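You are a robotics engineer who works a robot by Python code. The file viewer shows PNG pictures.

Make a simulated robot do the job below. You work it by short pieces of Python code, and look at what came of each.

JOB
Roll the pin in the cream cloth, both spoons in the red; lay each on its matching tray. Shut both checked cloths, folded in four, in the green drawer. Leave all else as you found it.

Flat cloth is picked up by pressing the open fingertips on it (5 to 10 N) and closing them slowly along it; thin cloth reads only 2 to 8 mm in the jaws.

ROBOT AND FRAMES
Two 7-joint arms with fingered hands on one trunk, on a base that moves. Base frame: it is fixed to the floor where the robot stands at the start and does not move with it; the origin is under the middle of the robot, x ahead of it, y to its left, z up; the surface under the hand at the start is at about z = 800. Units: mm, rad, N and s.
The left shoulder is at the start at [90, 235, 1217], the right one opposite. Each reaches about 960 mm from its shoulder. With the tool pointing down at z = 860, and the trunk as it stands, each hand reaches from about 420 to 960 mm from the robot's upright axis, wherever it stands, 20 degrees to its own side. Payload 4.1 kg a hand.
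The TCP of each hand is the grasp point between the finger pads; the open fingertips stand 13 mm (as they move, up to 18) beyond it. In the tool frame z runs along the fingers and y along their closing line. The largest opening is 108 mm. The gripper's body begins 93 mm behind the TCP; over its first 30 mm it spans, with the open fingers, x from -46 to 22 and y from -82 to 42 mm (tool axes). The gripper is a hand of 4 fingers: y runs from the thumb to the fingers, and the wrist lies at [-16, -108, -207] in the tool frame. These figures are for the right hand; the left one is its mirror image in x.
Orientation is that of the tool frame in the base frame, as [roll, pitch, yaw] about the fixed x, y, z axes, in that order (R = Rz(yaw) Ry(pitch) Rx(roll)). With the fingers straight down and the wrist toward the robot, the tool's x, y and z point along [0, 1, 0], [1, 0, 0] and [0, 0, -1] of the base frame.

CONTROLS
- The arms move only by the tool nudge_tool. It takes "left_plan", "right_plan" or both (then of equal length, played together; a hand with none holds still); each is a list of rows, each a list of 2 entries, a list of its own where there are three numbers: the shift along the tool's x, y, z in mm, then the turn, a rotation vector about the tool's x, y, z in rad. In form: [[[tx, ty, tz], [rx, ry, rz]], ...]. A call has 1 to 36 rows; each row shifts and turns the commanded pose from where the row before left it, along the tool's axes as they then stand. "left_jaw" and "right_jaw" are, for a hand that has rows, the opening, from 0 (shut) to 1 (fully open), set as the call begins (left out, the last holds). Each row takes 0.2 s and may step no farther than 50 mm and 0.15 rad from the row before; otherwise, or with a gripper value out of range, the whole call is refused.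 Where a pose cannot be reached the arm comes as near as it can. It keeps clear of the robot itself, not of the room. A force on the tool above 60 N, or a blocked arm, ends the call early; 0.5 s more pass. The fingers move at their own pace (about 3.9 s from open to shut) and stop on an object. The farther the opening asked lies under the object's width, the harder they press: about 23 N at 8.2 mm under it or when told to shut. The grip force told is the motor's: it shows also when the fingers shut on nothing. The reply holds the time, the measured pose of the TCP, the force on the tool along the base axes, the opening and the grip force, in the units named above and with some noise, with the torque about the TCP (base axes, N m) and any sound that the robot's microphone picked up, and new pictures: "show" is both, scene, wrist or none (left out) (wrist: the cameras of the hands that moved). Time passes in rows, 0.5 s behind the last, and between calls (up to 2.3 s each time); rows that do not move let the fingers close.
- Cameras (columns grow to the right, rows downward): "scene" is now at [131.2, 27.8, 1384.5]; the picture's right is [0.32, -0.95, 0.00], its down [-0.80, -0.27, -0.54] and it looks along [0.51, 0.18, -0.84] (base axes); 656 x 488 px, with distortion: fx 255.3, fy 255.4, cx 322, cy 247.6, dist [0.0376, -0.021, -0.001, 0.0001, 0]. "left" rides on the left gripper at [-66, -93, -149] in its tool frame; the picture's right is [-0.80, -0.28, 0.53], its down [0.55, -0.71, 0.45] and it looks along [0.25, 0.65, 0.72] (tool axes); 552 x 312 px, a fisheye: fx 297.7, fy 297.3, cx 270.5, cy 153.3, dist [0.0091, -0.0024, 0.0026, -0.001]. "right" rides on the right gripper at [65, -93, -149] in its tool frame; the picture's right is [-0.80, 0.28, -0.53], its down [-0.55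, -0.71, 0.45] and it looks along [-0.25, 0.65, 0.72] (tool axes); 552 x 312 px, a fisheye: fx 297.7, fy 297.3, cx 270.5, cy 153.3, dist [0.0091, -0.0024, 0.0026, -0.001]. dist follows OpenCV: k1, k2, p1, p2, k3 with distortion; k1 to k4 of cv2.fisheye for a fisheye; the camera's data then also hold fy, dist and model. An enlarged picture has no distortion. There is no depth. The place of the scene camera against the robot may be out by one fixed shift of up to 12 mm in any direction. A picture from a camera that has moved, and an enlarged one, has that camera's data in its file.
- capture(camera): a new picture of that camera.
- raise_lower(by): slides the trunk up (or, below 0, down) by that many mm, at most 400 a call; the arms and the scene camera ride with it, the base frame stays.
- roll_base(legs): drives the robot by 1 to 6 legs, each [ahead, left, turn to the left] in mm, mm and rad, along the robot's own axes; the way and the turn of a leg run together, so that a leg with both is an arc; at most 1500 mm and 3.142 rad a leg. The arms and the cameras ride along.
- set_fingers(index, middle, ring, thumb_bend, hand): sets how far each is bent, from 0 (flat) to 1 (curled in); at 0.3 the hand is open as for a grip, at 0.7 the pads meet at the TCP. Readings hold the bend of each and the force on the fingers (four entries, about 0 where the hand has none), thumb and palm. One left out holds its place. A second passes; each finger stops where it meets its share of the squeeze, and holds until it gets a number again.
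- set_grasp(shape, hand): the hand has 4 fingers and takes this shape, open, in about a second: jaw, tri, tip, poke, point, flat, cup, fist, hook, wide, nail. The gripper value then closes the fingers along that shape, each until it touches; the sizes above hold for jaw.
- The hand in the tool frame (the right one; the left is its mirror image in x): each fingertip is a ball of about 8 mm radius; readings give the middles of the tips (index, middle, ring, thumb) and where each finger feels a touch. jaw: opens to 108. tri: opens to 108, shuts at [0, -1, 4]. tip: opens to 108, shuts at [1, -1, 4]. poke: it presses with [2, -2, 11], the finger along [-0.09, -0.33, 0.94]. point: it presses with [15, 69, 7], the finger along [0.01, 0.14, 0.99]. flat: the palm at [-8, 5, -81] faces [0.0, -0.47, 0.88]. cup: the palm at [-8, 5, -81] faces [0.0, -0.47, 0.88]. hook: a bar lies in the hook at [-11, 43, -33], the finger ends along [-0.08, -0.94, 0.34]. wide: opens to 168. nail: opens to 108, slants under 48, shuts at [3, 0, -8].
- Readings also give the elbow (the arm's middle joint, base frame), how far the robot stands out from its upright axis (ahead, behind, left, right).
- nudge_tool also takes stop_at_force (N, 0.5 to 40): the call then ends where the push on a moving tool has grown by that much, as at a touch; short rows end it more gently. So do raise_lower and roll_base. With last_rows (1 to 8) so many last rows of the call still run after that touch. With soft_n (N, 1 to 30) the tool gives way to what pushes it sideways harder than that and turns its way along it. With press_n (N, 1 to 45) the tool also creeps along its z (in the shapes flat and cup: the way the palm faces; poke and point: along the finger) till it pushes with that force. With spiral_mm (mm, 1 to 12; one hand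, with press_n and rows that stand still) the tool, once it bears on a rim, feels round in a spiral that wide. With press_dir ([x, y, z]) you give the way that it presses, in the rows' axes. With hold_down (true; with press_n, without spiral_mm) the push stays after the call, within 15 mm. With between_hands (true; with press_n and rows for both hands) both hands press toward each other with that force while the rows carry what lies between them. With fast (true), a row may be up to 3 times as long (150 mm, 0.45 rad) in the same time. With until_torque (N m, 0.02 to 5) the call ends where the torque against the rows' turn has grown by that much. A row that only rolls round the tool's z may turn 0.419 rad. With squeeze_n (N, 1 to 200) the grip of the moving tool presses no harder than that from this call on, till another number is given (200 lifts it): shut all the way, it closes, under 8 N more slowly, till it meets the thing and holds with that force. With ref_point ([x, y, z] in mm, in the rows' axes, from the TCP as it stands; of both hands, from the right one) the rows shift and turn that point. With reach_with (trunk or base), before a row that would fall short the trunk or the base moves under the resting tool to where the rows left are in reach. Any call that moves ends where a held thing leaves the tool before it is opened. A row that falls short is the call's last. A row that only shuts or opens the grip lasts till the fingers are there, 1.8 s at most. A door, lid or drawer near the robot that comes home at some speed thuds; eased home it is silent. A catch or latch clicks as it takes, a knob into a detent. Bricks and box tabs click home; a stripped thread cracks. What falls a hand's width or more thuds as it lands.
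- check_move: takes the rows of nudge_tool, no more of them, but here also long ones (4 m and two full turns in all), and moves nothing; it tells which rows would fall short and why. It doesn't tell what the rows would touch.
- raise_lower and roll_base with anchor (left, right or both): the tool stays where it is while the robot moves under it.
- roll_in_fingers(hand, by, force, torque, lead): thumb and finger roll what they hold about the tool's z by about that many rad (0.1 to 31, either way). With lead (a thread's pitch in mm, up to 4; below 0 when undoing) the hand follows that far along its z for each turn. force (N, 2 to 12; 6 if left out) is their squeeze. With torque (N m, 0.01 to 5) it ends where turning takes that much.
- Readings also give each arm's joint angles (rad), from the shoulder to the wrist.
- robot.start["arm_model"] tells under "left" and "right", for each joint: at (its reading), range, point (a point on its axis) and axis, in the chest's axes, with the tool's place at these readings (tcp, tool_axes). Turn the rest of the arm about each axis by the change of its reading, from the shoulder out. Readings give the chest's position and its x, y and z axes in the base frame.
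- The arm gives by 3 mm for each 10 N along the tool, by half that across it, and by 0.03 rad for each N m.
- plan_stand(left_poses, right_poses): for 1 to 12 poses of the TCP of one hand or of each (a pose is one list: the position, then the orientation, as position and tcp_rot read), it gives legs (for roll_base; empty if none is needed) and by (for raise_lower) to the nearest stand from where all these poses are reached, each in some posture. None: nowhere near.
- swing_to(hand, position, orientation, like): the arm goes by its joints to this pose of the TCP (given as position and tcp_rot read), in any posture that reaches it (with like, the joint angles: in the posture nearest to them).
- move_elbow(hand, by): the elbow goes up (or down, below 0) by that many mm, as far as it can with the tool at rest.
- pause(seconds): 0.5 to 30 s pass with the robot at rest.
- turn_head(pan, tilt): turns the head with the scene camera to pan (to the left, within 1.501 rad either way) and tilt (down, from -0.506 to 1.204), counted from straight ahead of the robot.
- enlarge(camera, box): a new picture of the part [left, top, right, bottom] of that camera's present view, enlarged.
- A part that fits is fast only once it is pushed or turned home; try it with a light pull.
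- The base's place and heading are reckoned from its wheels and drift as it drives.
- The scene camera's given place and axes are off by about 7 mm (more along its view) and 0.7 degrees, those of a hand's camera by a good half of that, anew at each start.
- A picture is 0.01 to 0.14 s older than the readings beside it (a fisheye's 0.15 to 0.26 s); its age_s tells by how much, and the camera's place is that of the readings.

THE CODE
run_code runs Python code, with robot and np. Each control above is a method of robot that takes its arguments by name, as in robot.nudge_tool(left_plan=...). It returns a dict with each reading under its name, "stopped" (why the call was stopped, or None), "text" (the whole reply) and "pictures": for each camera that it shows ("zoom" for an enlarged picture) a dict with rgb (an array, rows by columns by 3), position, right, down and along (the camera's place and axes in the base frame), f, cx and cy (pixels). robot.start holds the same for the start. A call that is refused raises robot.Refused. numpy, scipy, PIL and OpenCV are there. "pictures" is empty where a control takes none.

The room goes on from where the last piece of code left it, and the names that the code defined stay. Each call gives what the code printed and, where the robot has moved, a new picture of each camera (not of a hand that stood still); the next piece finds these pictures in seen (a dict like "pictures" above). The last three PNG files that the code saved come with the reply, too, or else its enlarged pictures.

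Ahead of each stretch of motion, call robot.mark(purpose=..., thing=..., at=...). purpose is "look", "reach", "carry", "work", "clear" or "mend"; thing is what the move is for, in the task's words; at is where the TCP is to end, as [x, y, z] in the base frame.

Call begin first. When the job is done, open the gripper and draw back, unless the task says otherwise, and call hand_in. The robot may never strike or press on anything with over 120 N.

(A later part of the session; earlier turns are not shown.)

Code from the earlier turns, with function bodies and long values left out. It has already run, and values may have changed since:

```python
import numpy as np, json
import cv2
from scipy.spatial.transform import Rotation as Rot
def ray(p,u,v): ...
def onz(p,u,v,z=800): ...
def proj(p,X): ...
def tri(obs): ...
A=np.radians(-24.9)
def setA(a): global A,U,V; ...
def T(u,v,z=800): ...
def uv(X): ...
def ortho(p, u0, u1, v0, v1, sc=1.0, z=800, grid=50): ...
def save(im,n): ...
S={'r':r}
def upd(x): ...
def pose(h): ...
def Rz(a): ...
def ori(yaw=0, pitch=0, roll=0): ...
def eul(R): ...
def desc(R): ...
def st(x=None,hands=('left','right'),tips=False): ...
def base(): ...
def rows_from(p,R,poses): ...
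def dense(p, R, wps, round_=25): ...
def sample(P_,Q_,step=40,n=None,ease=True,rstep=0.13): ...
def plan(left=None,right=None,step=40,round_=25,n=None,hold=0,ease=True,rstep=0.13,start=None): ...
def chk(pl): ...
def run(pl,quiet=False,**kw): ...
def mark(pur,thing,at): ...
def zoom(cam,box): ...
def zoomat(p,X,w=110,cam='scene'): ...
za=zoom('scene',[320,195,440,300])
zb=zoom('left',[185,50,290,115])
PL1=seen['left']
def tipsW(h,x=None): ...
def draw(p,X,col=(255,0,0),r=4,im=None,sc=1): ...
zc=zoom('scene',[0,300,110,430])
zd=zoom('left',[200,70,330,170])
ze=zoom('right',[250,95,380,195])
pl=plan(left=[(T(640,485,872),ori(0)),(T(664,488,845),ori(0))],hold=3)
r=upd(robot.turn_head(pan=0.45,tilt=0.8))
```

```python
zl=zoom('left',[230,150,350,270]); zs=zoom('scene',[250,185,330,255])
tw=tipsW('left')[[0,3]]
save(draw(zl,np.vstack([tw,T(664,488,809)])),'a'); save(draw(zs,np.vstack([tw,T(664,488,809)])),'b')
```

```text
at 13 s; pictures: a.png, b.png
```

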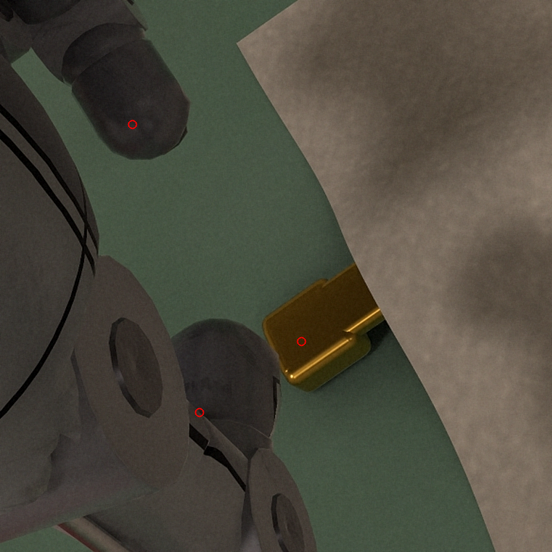

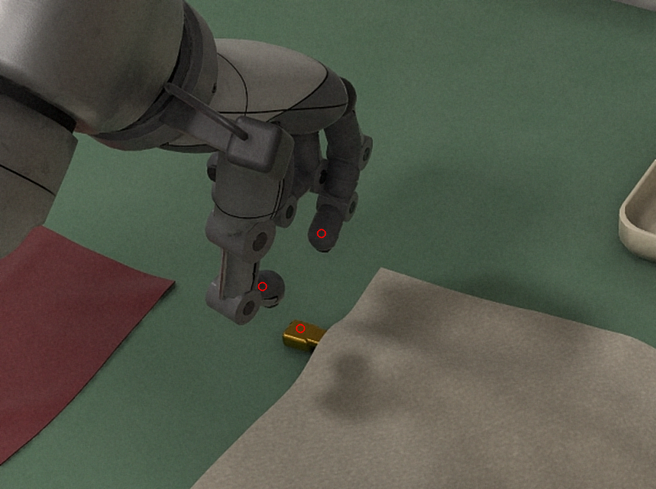

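```python
X,e=tri([(zl,308,327),(zs,296,327),(zb,202,287),(zc,313,136)]);print(uv(X),e)
X2,e=tri([(zl,237,44),(zs,380,268),(zb,197,167),(zc,357,57)]);print('corner',uv(X2),e)
for a in [(zl,308,327),(zs,296,327),(zb,202,287),(zc,313,136)]: print(uv(onz(*a,809)))
for a in [(zl,237,44),(zs,380,268),(zb,197,167),(zc,357,57)]: print(uv(onz(*a,801)))
print('thumb',uv(tri([(zl,225,372),(zs,268,287)])[0]),uv(tw[1]),'index',uv(tri([(zl,140,110),(zs,323,235)])[0]),uv(tw[0]))
```

```text
[666.7 488.3 806.5] [1.4, 3.3, 0.8, 1.8]
corner [732.4 480.8 799.1] [0.4, 2.3, 0.7, 2.0]
[665.5 485.9 809. ]
[664.  490.1 809. ]
[661.1 486.3 809. ]
[665.7 485.  809. ]
[731.3 480.3 801. ]
[728.4 480.8 801. ]
[730.3 480.3 801. ]
[731.4 477.5 801. ]
thumb [642.1 484.2 854.6] [639.4 487.4 855.8] index [686.2 482.5 854.3] [686.3 484.5 853.8]
at 13 s; pictures: none, as the robot has not moved
```

```python
mark('reach','spoon under the cream cloth',T(666,490,801))
r=run(plan(left=[(T(666,490,835),ori(0)),(T(666,490,808),ori(0))],step=20,round_=6))
Z0=[[0,0,0],[0,0,0]]
r=run({'left_plan':[Z0]*6},press_n=3)
st(r,['left'],True)
```

```text
t 14.2 stopped: None
  left uvz [665.5 488.9 807.8] ypr [-0.  -0.2  0. ] F [-0.2  0.8  0.8] w 30.8 grip 0.1 nail ff [0.1, 0.0, 0.0, 0.1, 0.1, 0.1] elb [ 302.9  599.2 1228. ]
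  | left joints allow a turn about the tool's z of: [1.745, -2.793]
t 15.8 stopped: None
  left uvz [665.5 490.1 803.5] ypr [ 0.1 -0.2  0. ] F [-1.   0.5  0.9] w 30.8 grip 0.1 nail ff [0.1, 0.0, 0.0, 0.0, 0.0, 0.0] elb [ 302.9  599.2 1225. ]
  | left joints allow a turn about the tool's z of: [1.745, -2.793]
t 15.8 stopped: None
  left uvz [665.5 490.1 803.5] ypr [ 0.1 -0.2  0. ] F [-1.   0.5  0.9] w 30.8 grip 0.1 nail ff [0.1, 0.0, 0.0, 0.0, 0.0, 0.0] elb [ 302.9  599.2 1225. ]
    tips [[-2.4, 22.6, -7.7], [8.4, -3.9, -51.2], [26.2, -7.9, -59.9], [0.5, -24.3, -9.7]] q [1.248, 1.283, -1.998, 1.648, 0.422, -0.363, 1.627] bend [0.67, 0.93, 0.95, 0.3]
  | left joints allow a turn about the tool's z of: [1.745, -2.793]
at 16 s; pictures: scene, left
```

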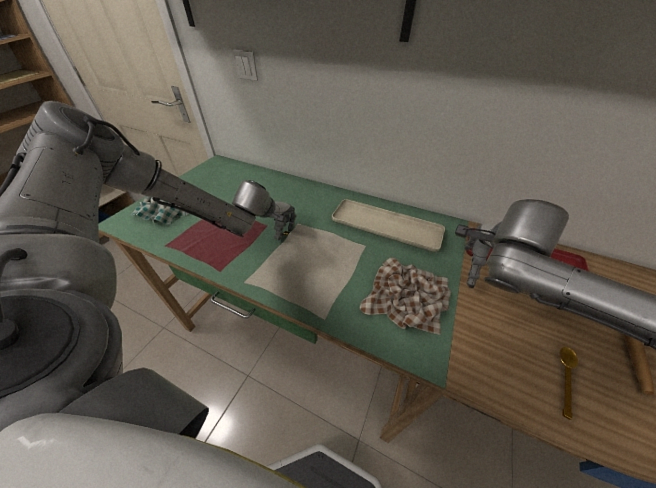

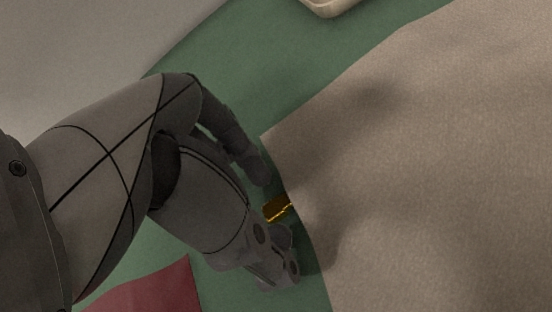

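```python
r=run({'left_plan':[Z0]*6},press_n=3)
mark('work','spoon under the cream cloth',T(666,490,801))
r=run({'left_plan':[Z0]*7},press_n=3,left_jaw=0,squeeze_n=12)
st(r,['left'],True)
zl=zoom('left',[230,150,350,270]); zs=zoom('scene',[250,185,330,255])
```

```text
t 17.1 stopped: None
  left uvz [665.9 489.8 801. ] ypr [-0.  -0.1  0. ] F [-1.4  2.1  1.5] w 30.9 grip 0.1 nail ff [0.5, 0.1, 0.1, 0.1, 0.0, 0.0] elb [ 303.3  598.3 1222. ]
  | left joints allow a turn about the tool's z of: [1.745, -2.793]
t 20.0 stopped: None
  left uvz [665.6 489.7 800.4] ypr [ 0.1 -0.1  0. ] F [-2.5  1.9  3.9] w 11.1 grip 11.9 nail ff [9.8, 0.0, 0.1, 0.0, 11.1, 0.0] elb [ 303.2  598.3 1221. ]
  | left joints allow a turn about the tool's z of: [1.745, -2.793]
t 20.0 stopped: None
  left uvz [665.6 489.7 800.4] ypr [ 0.1 -0.1  0. ] F [-2.5  1.9  3.9] w 11.1 grip 11.9 nail ff [9.8, 0.0, 0.1, 0.0, 11.1, 0.0] elb [ 303.2  598.3 1221. ]
    tips [[-3.0, 12.8, -7.9], [9.4, -2.5, -64.3], [26.6, -3.8, -72.1], [-2.7, -13.1, -8.7]] q [1.236, 1.276, -1.99, 1.641, 0.417, -0.363, 1.63] bend [0.73, 1.0, 1.0, 0.3]
  | left joints allow a turn about the tool's z of: [1.745, -2.793]
at 20 s; pictures: scene, left, 035_zoom.png, 036_zoom.png
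```

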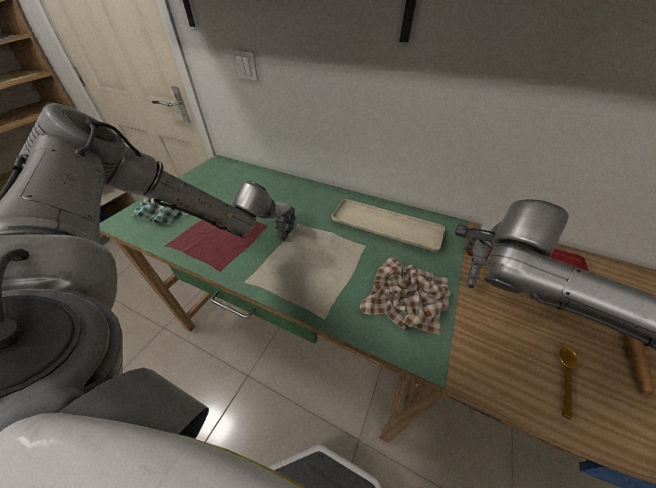

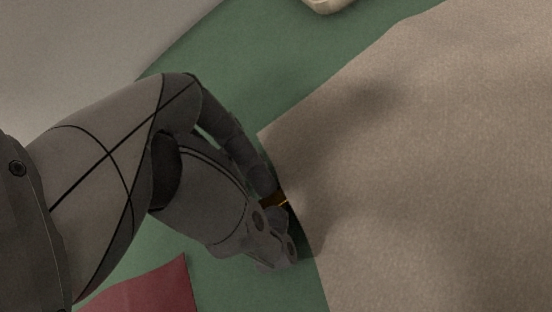

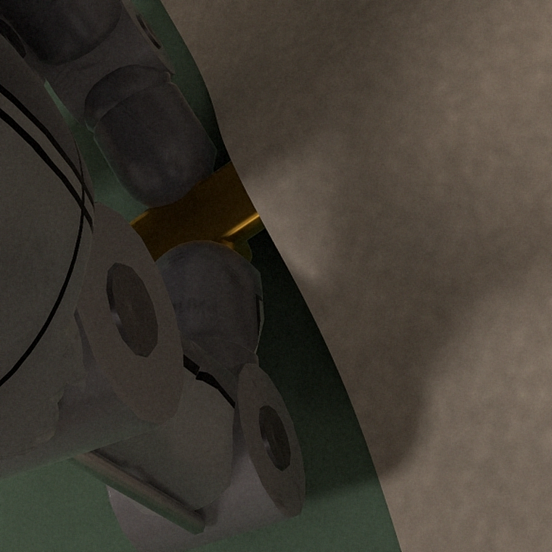

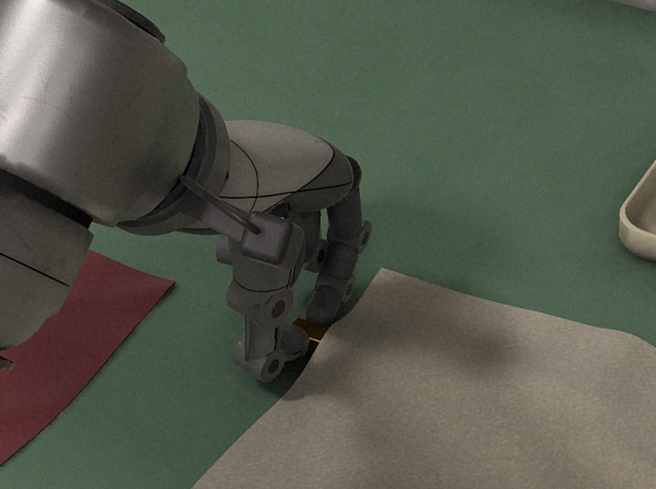

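```python
mark('carry','spoon',T(666,670,812))
r=run(plan(left=[(T(666,496,808),ori(0)),(T(666,560,811),ori(0)),(T(666,665,812),ori(0))],step=14,round_=8))
zs=zoom('scene',[160,170,380,330])
```

```text
t 23.3 stopped: None
  left uvz [667.8 664.4 810.7] ypr [-0.4  0.2  0.2] F [-0.7  1.3  1.2] w 9.4 grip 12.2 nail ff [8.6, 0.0, 0.0, 0.0, 9.3, 0.0] elb [ 298.   602.5 1233. ]
  | left joints allow a turn about the tool's z of: [0.698, -2.269]
at 23 s; pictures: scene, left, 039_zoom.png
```

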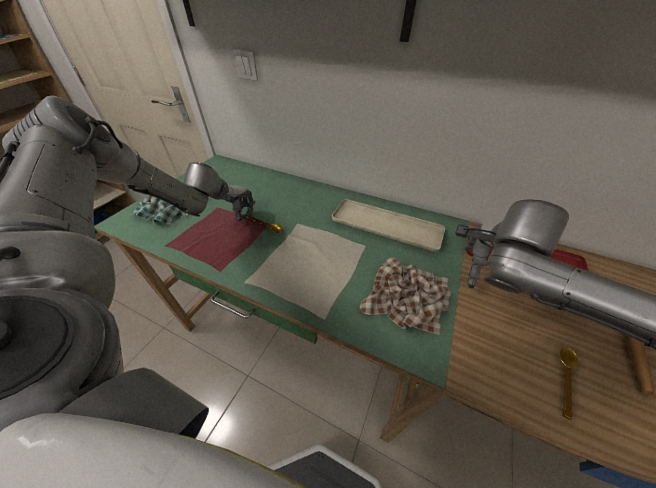

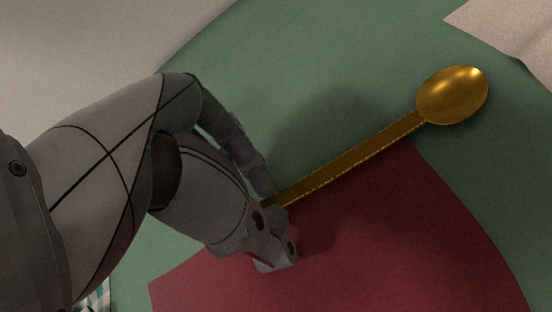

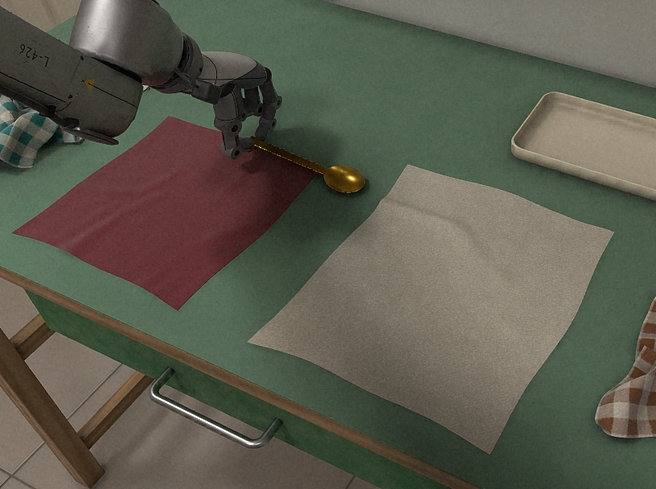

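```python
zl=zoom('left',[380,40,510,150]); zl2=zoom('left',[220,140,340,260]); zs=zoom('scene',[215,180,305,248])
save(np.hstack([zl['rgb'][:460],zl2['rgb'][:460]]),'a'); save(zs['rgb'],'b')
zs2=zoom('scene',[155,190,300,290])
save(ortho(zs2,400,740,480,860,2.0),'c')
```

```text
at 23 s; pictures: a.png, b.png, c.png
```

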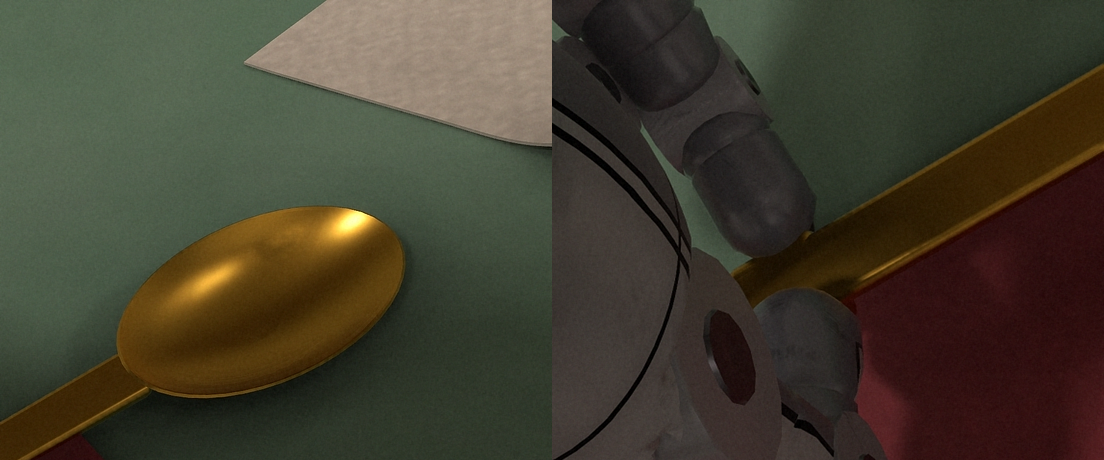

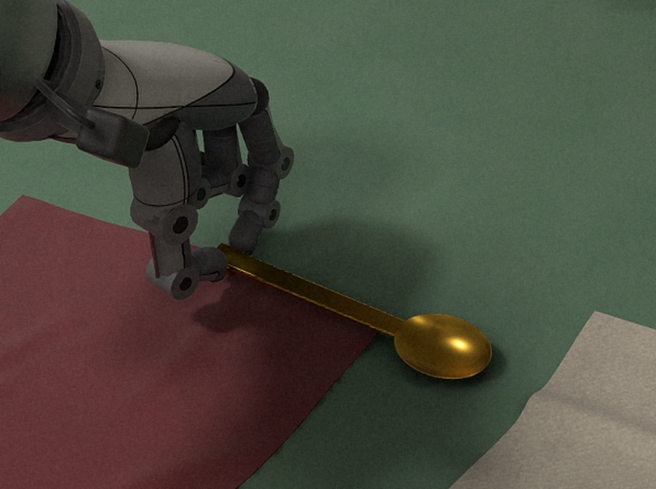

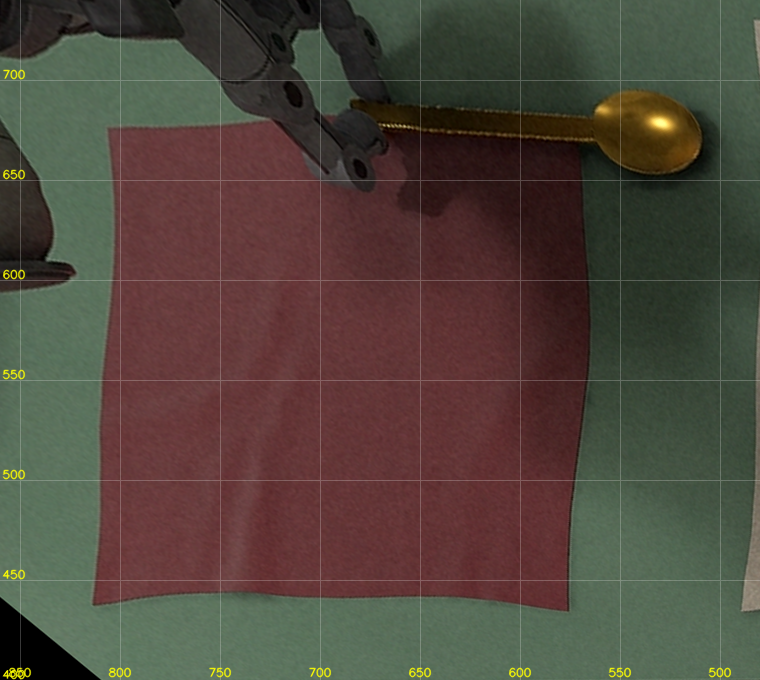

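```python
print(uv(tri([(zl,262,301),(zs,443,345)])[0]))
mark('carry','spoon',T(503,769,803))
r=run(plan(left=[(T(664,664,850),ori(0))],step=12),squeeze_n=20,left_jaw=0)
zs=zoom('scene',[195,160,315,250])
```

```text
[666.1 529.6 808.9]
t 24.8 stopped: None
  left uvz [663.7 664.2 849.7] ypr [ 0.2 -0.3 -0.1] F [-0.9  3.2 -0.7] w 6.9 grip 20.2 nail ff [16.4, 0.0, 0.0, 0.0, 16.5, 0.0] elb [ 294.8  599.9 1271. ]
  | left joints allow a turn about the tool's z of: [0.873, -2.269]
at 25 s; pictures: scene, left, 046_zoom.png
```

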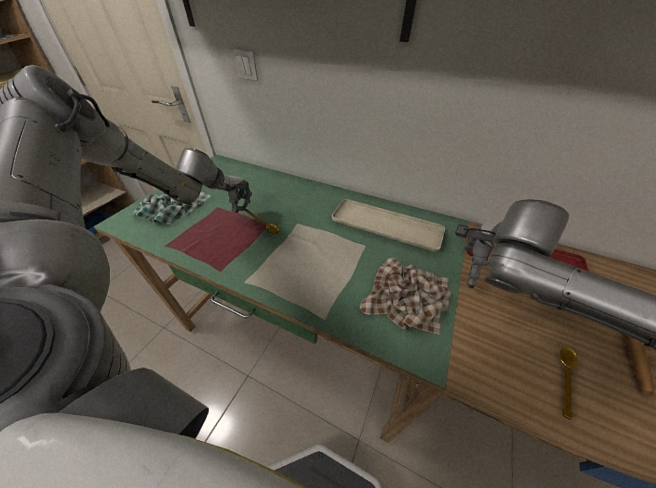

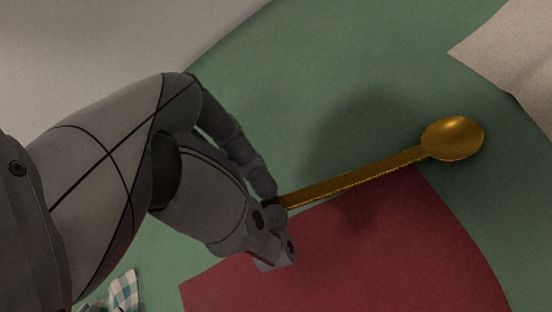

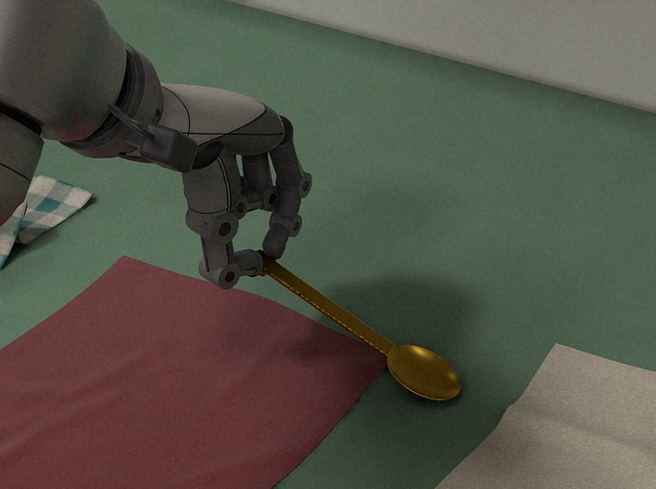

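```python
wp=[(T(665,510+160*np.cos(t),794+160*np.sin(t)),ori(0)) for t in np.radians([35,50,62])]
wp+=[(T(660,582,980),ori(0)),(T(580,620,985),ori(0)),(T(503,650,975),ori(0))]
print(chk(plan(left=wp,step=20)))
r=run(plan(left=wp,step=20,hold=2))
zs=zoom('scene',[140,130,320,290])
```

```text
every row is in reach
left fingertips at the last pose, as now bent (base frame): [[739.0, 372.0, 982.0], [730.0, 388.0, 1039.0], [736.0, 405.0, 1046.0], [718.0, 382.0, 983.0]]
t 29.3 stopped: None
  left uvz [502.2 650.4 974.3] ypr [-0.3  0.2 -0.2] F [0.2 0.8 0.2] w 6.4 grip 19.8 nail ff [16.9, 0.1, 0.0, 0.1, 16.1, 0.0] elb [  88.3  650.6 1324. ]
  | left joints allow a turn about the tool's z of: [0.0, 0.0]
at 29 s; pictures: scene, left, 050_zoom.png
```

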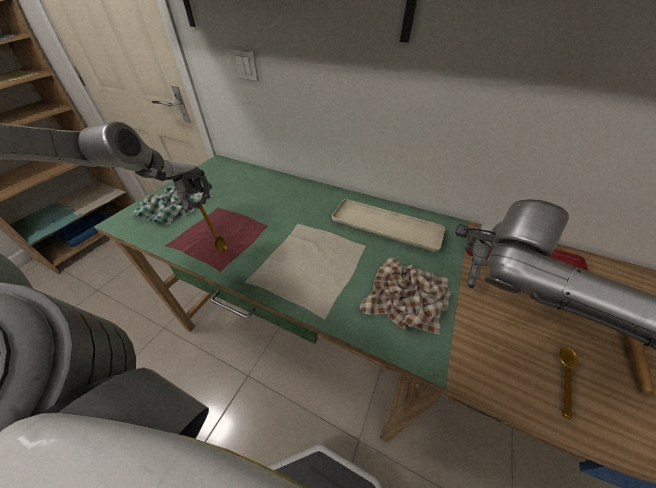

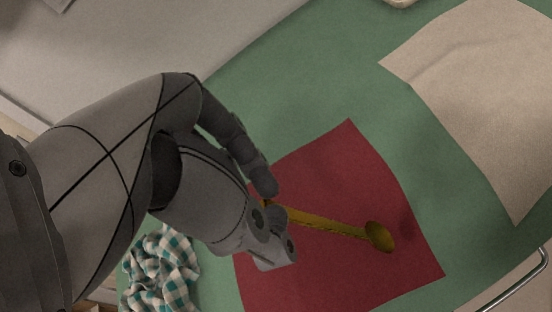

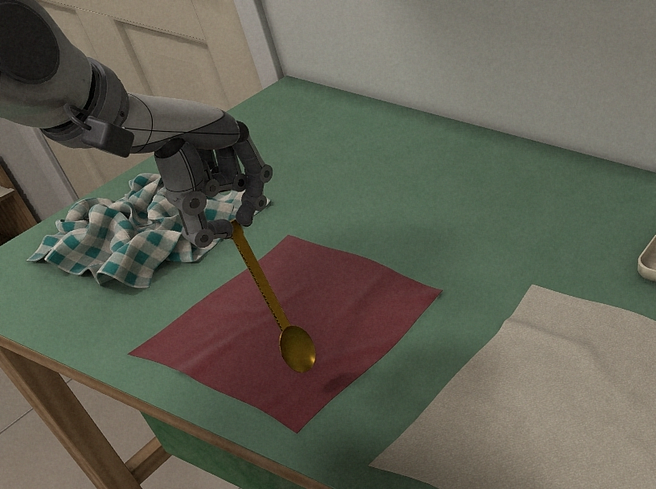

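```python
pl_=seen['left']
Xb,e=tri([(pl_,380,237),(zs,298,349)]);print('bowl',uv(Xb),e)
Xt,e=tri([(pl_,395,246),(zs,306,374)]);print('tip',uv(Xt),e)
print(uv(tipsW('left')[0]),uv(tipsW('left')[3]))
for c in [(128,354),(297,432),(443,291),(288,236)]: print(uv(onz(zs,*c,801)))
for c in [(446,275),(348,118)]: print(uv(onz(pl_,*c,801)))
```

```text
bowl [494.1 610.3 847. ] [0.1, 0.1]
tip [486.2 603.2 820.9] [0.9, 0.9]
[513.6 645.9 981.1] [491.2 648.7 983.3]
[437.  811.1 801. ]
[435.1 575.6 801. ]
[671.9 568.1 801. ]
[672.4 802.1 801. ]
[434.1 572.9 801. ]
[674.7 570.9 801. ]
at 29 s; pictures: none, as the robot has not moved
```

```python
wp=[(T(514,655,955),ori(0))]+[(T(503+11*t/1.3,608+161*np.cos(t),796+163*np.sin(t)),ori(0)) for t in np.radians([62,50,38,26,14])]+[(T(503,769,804.5),ori(0))]
pl=plan(left=wp,step=18,round_=10); print(chk(pl))
r=run(pl)
zs=zoom('scene',[140,170,300,290]); 
```

```text
every row is in reach
left fingertips at the last pose, as now bent (base frame): [[788.0, 478.0, 812.0], [781.0, 495.0, 869.0], [787.0, 512.0, 876.0], [768.0, 489.0, 814.0]]
t 32.6 stopped: None
  left uvz [502.6 769.2 806.7] ypr [ 0.3 -0.   0.1] F [1.1 0.9 5.1] w 6.0 grip 19.6 nail ff [18.7, 0.0, 0.0, 0.0, 17.5, 0.0] elb [ 156.5  660.3 1230. ]
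  | left joints allow a turn about the tool's z of: [0.873, -2.967]
at 33 s; pictures: scene, left, 054_zoom.png
```

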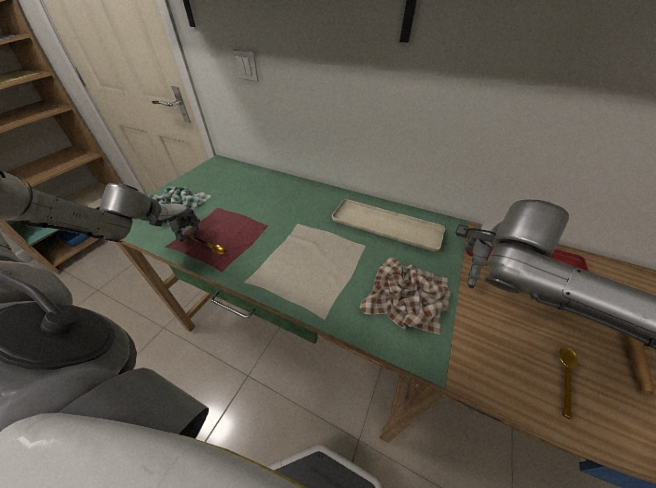

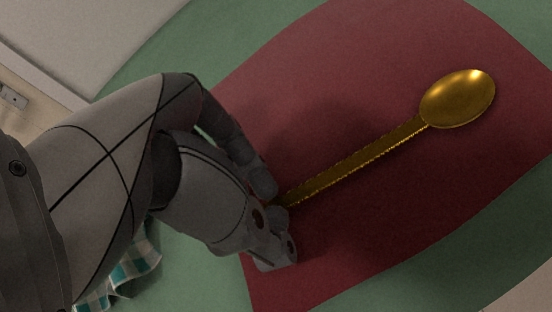

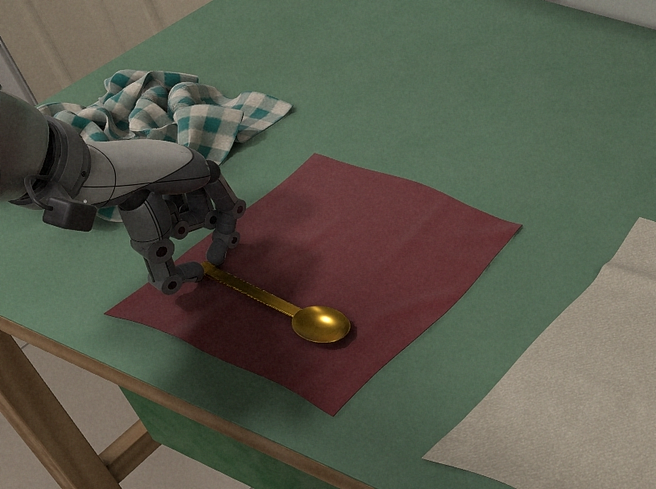

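```python
mark('clear','spoon',T(540,640,900))
r=run({'left_plan':[Z0]*4},left_jaw=0.22,squeeze_n=200,quiet=True)
r=run(plan(left=[(T(503,769,850),ori(0)),(T(560,600,905),ori(-15))],right=[(T(665,-90,925),ori(8)),(T(670,-290,915),ori(75))]),left_jaw=0.5,right_jaw=0.65)
mark('reach','pin',T(685,-452,890))
r=upd(robot.roll_base(legs=[[0,-110,0]])); print(base())
pl=plan(right=[(T(685,-452,890),ori(90))]); print(chk(plan(right=[(T(685,-452,890),ori(90)),(T(700,-452,812),ori(90))])))
r=run(pl)
r=upd(robot.turn_head(pan=-0.3,tilt=0.85))
```

```text
t 37.9 stopped: None
  left uvz [559.4 599.5 904.8] ypr [-15.3   0.2   0.2] F [-1.3  0.1  1.7] w 53.6 grip 0.0 nail ff [0.0, 0.0, 0.1, 0.0, 0.1, 0.0] elb [ 178.4  644.  1306. ]
  right uvz [ 669.4 -291.2  915.8] ypr [75.1  0.1 -0.3] F [-1.7  1.1 -0.5] w 70.5 grip 0.0 jaw ff [0.1, 0.0, 0.0, 0.0, 0.1, 0.0] elb [ 328.4 -491.4 1196. ]
  | left joints allow a turn about the tool's z of: [5.76, -0.175]
  | right joints allow a turn about the tool's z of: [3.491, -2.269]
(array([  1.7, -62.8,   1. ]), 1203.6, [720.0, 290.0, 690.0, 610.0])
every row is in reach
right fingertips at the last pose, as now bent (base frame): [[455.0, -662.0, 808.0], [472.0, -669.0, 808.0], [488.0, -676.0, 812.0], [432.0, -744.0, 809.0]]
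t 40.6 stopped: None
  right uvz [ 684.9 -450.3  890.3] ypr [89.9  0.2  0.1] F [-0.9  1.7 -0.1] w 70.5 grip 0.0 jaw ff [0.0, 0.0, 0.0, 0.0, 0.1, 0.0] elb [ 360.6 -570.2 1169. ]
  | right joints allow a turn about the tool's z of: [0.873, -1.745]
at 42 s; pictures: scene, right, left
```

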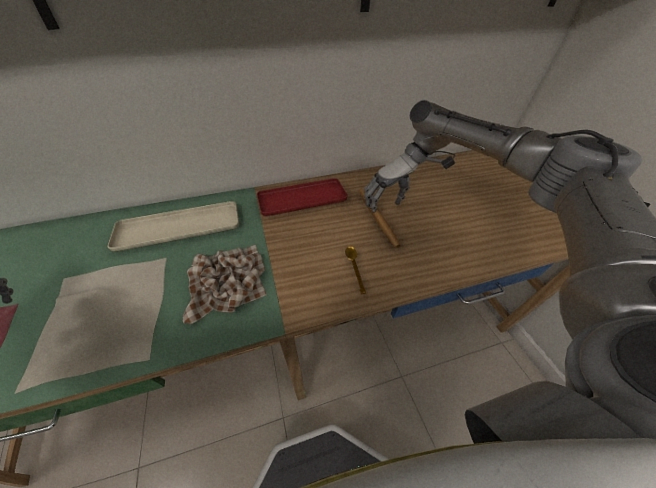

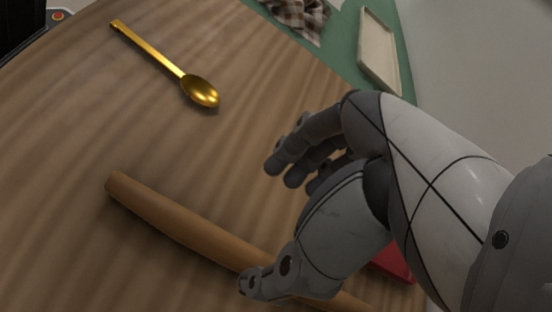

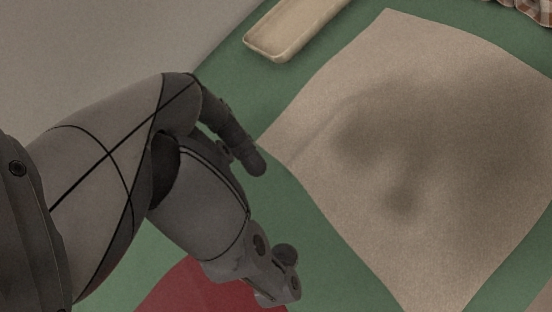

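```python
PR2=seen['right']
zs=zoom('scene',[325,165,435,255]); 
save(draw(zs,tipsW('right')),'a')
save(np.hstack([ortho(zs,540,920,-560,-280,2.0,z=814),ortho(PR2,540,920,-560,-280,2.0,z=814)]),'b')
zr=zoom('right',[220,100,380,312]); save(draw(zr,tipsW('right')),'c')
```

```text
at 42 s; pictures: a.png, b.png, c.png
```

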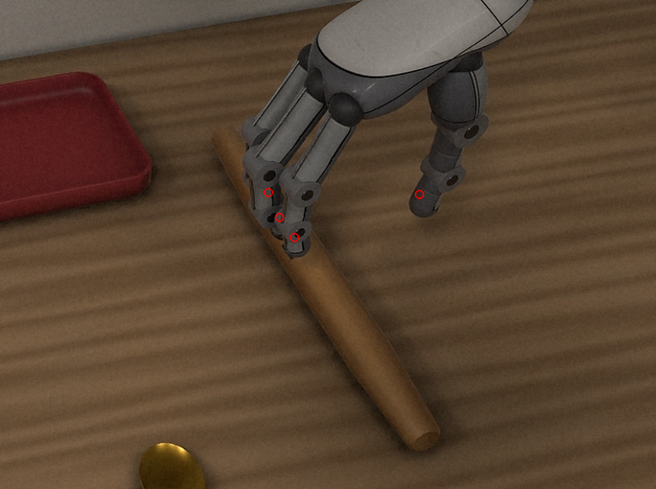

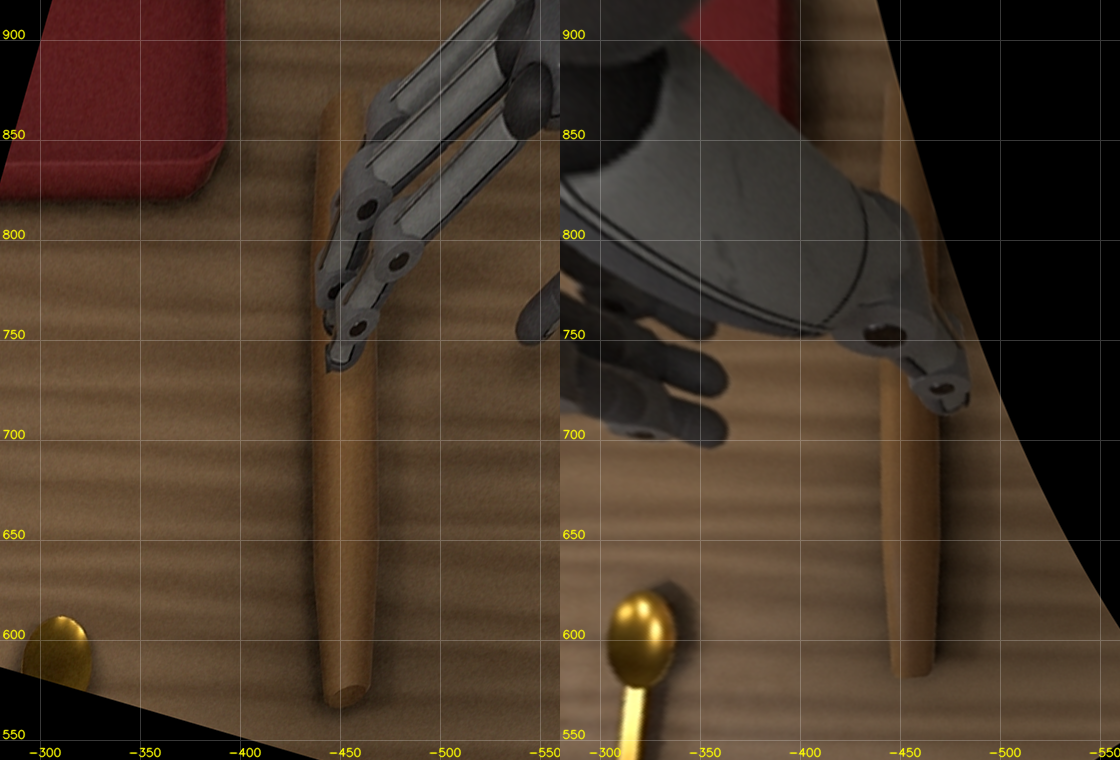

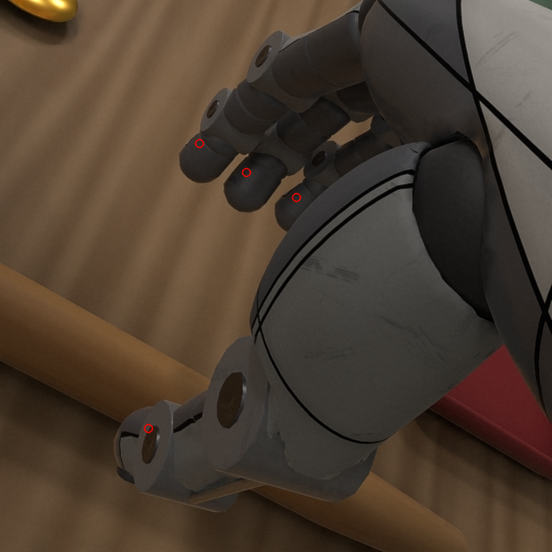

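```python
st(None,['right'],True)
print(uv(onz(zs,427,440,814)),uv(onz(zs,225,136,814)),uv(tri([(zs,427,440),(PR2,113,184)])[0]))
mark('reach','pin',T(719,-452,818))
pl=plan(right=[(T(719,-452,865),ori(90)),(T(719,-452,819),ori(90))],step=25,round_=14); print(chk(pl))
r=run(pl,right_jaw=0.55); st(None,['right'],True)
```

```text
t 42.1 stopped: None
  right uvz [ 684.7 -450.2  890.7] ypr [89.8  0.   0.2] F [-0.8  1.1  0.2] w 70.5 grip 0.0 jaw ff [0.0, 0.1, 0.1, 0.0, 0.0, 0.0] elb [ 361.  -571.1 1170. ]
    tips [[8.3, 42.1, 3.8], [-10.0, 43.2, 3.9], [-27.7, 42.7, -0.4], [-5.0, -41.5, 2.3]] q [1.073, 1.082, -1.049, 1.159, 2.117, -1.328, -1.388] bend [0.44, 0.44, 0.44, 0.43]
[ 572.  -454.7  814. ] [ 863.9 -451.8  814. ] [ 582.9 -457.9  804.6]
every row is in reach
right fingertips at the last pose, as now bent (base frame): [[471.0, -671.0, 815.0], [489.0, -678.0, 815.0], [505.0, -686.0, 819.0], [449.0, -754.0, 816.0]]
t 43.9 stopped: None
  right uvz [ 720.  -452.1  818.5] ypr [90.3 -0.1 -0.2] F [-0.5  1.6 -0.1] w 58.8 grip 0.0 jaw ff [0.1, 0.0, 0.1, 0.1, 0.1, 0.0] elb [ 406.9 -501.3 1125. ]
  | right joints allow a turn about the tool's z of: [0.873, 0.0]
t 43.9 stopped: None
  right uvz [ 720.  -452.1  818.5] ypr [90.3 -0.1 -0.2] F [-0.5  1.6 -0.1] w 58.8 grip 0.0 jaw ff [0.1, 0.0, 0.1, 0.1, 0.1, 0.0] elb [ 406.9 -501.3 1125. ]
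    tips [[9.6, 36.2, 4.0], [-10.0, 37.3, 3.4], [-27.5, 38.1, -0.7], [-3.9, -39.0, 3.8]] q [1.079, 0.833, -1.009, 0.721, 2.033, -1.401, -1.614] bend [0.48, 0.48, 0.48, 0.48]
  | right joints allow a turn about the tool's z of: [0.873, 0.0]
at 44 s; pictures: scene, right
```

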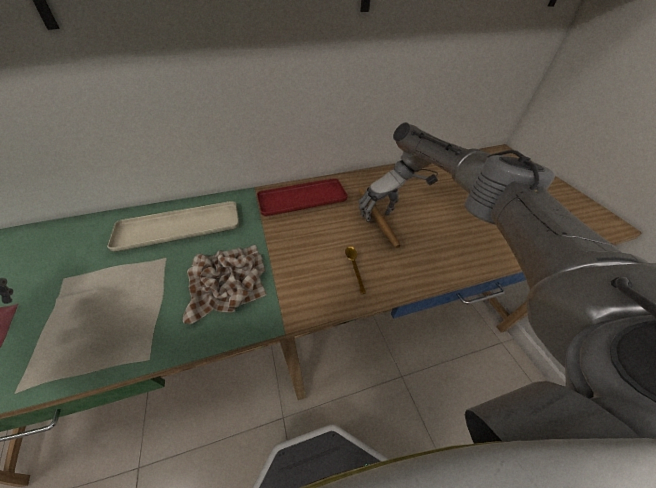

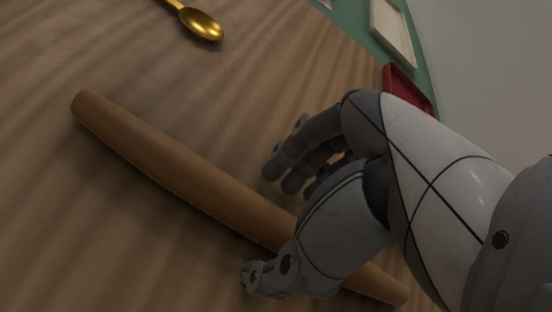

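```python
mark('work','pin',T(719,-452,813.5))
r=run(plan(right=[(T(719,-452,813.5),ori(90))],hold=7),right_jaw=0.1,squeeze_n=15); st(None,['right'],True)
mark('carry','pin',T(525,352,816))
pl=plan(right=[(T(715,-450,860),ori(90)),(T(670,-400,915),ori(70)),(T(560,-150,915),ori(8))],step=35); print(chk(pl))
r=run(pl)
```

```text
t 46.0 stopped: None
  right uvz [ 718.7 -452.7  813.3] ypr [89.8 -0.1 -0.2] F [-0.6  0.7  0.4] w 21.1 grip 15.2 jaw ff [7.4, 4.2, 2.6, 0.0, 14.3, 0.0] elb [ 407.3 -502.2 1126.1]
  | right joints allow a turn about the tool's z of: [0.873, 0.0]
t 46.0 stopped: None
  right uvz [ 718.7 -452.7  813.3] ypr [89.8 -0.1 -0.2] F [-0.6  0.7  0.4] w 21.1 grip 15.2 jaw ff [7.4, 4.2, 2.6, 0.0, 14.3, 0.0] elb [ 407.3 -502.2 1126.1]
    tips [[9.2, 17.2, 3.4], [-8.9, 17.1, 3.6], [-27.6, 17.7, 1.6], [-1.0, -21.5, 3.4]] q [1.086, 0.838, -1.059, 0.717, 2.077, -1.377, -1.623] bend [0.63, 0.63, 0.63, 0.6]
  | right joints allow a turn about the tool's z of: [0.873, 0.0]
every row is in reach
right fingertips at the last pose, as now bent (base frame): [[463.0, -368.0, 912.0], [458.0, -385.0, 912.0], [452.0, -403.0, 915.0], [424.0, -367.0, 913.0]]
t 50.0 stopped: None
  right uvz [ 559.6 -149.9  916.1] ypr [ 8.1 -0.3  0.1] F [0.3 1.  0.4] w 21.2 grip 14.8 jaw ff [7.8, 3.9, 2.4, 0.0, 14.3, 0.1] elb [ 390.3 -517.9 1108. ]
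  | right joints allow a turn about the tool's z of: [1.396, -4.363]
at 50 s; pictures: scene, right
```

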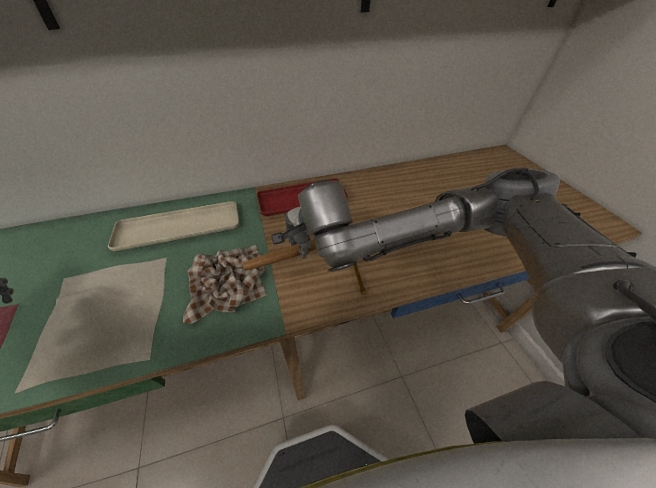

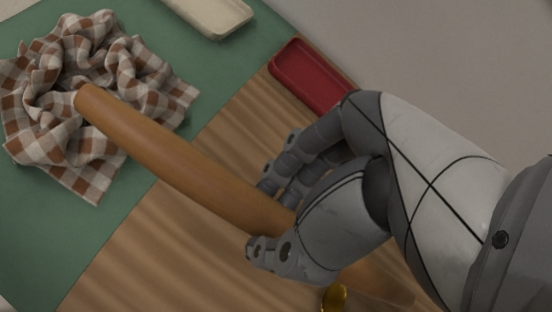

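```python
def goto(u,v,deg=0,**kw):
    b=S['r']['robot x, y, heading']; d=T(u,v,0)[:2]-np.array(b[:2]); h=b[2]
    a=d@[np.cos(h),np.sin(h)]; l=d@[-np.sin(h),np.cos(h)]
    x=upd(robot.roll_base(legs=[[float(a),float(l),float(A+np.radians(deg)-h)]],**kw)); print('base',base(),x['stopped']); return x
r=goto(-25,352)
r=upd(robot.turn_head(pan=0,tilt=0.85)); st(r)
ps=r['pictures']['scene']
zs=zoom('scene',[190,140,470,350])
save(ortho(zs,380,1000,0,720,1.3),'a')
```

```text
base (array([-23.3, 348.5,   0.3]), 1203.7, [630.0, 290.0, 690.0, 530.0]) None
t 54.5 stopped: None
  left uvz [541.4 894.8 903.9] ypr [-15.7   0.1   0.1] F [-0.8  0.3  1.6] w 53.6 grip 0.1 nail ff [0.0, 0.1, 0.0, 0.0, 0.0, 0.0] elb [ 161.2  942.5 1306. ]
  right uvz [534.  253.4 916.1] ypr [ 7.5 -0.3  0.1] F [-0.1  1.8 -1. ] w 21.2 grip 15.3 jaw ff [7.7, 3.5, 1.8, 0.0, 13.2, 0.0] elb [ 360.9 -112.5 1108. ]
at 54 s; pictures: scene, right, left, a.png
```

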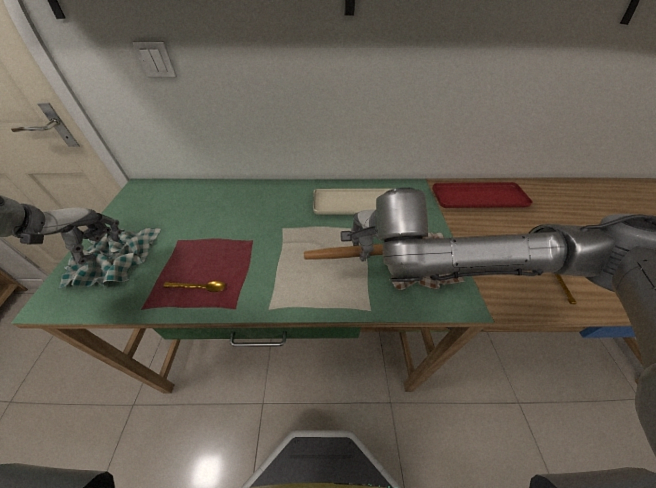

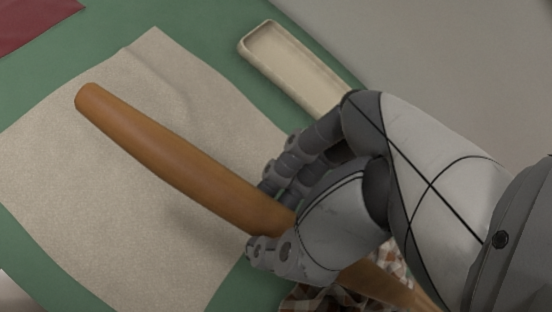

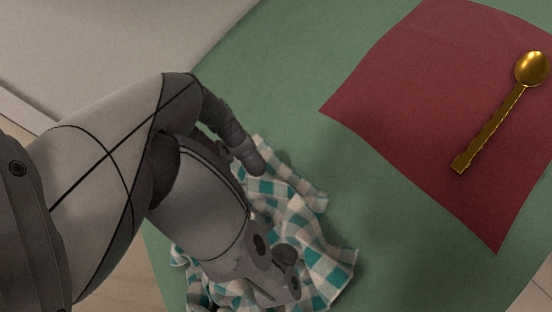

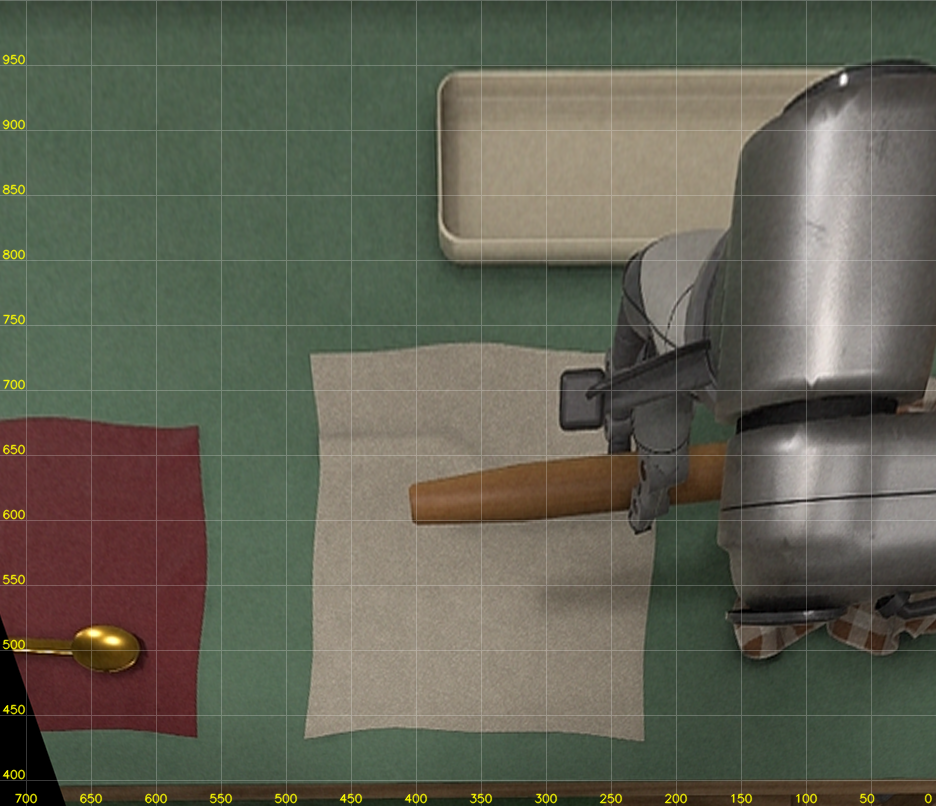

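```python
mark('carry','pin',T(550,357,816))
r=run(plan(right=[(T(550,350,870),ori(0)),(T(550,357,826),ori(0))],step=30))
r=run(plan(right=[(T(550,357,812),ori(0))],step=4,ease=False),stop_at_force=5)
zs=zoom('scene',[240,200,420,335])
```

```text
t 56.2 stopped: None
  right uvz [549.7 357.  826.1] ypr [ 0.2  0.1 -0.3] F [-0.3 -0.3  0. ] w 21.2 grip 15.0 jaw ff [8.3, 2.9, 2.2, 0.0, 13.7, 0.0] elb [ 391.1    2.9 1039. ]
  | right joints allow a turn about the tool's z of: [1.396, -1.396]
t 57.5 stopped: None
  right uvz [550.8 356.5 813.4] ypr [-0.3  0.1  0.2] F [0.3 1.1 4.1] w 20.9 grip 14.7 jaw ff [8.2, 4.3, 2.4, 0.1, 14.8, 0.0] elb [ 387.1    2.2 1031. ]
  | right joints allow a turn about the tool's z of: [1.396, -1.396]
at 57 s; pictures: scene, right, 078_zoom.png
```

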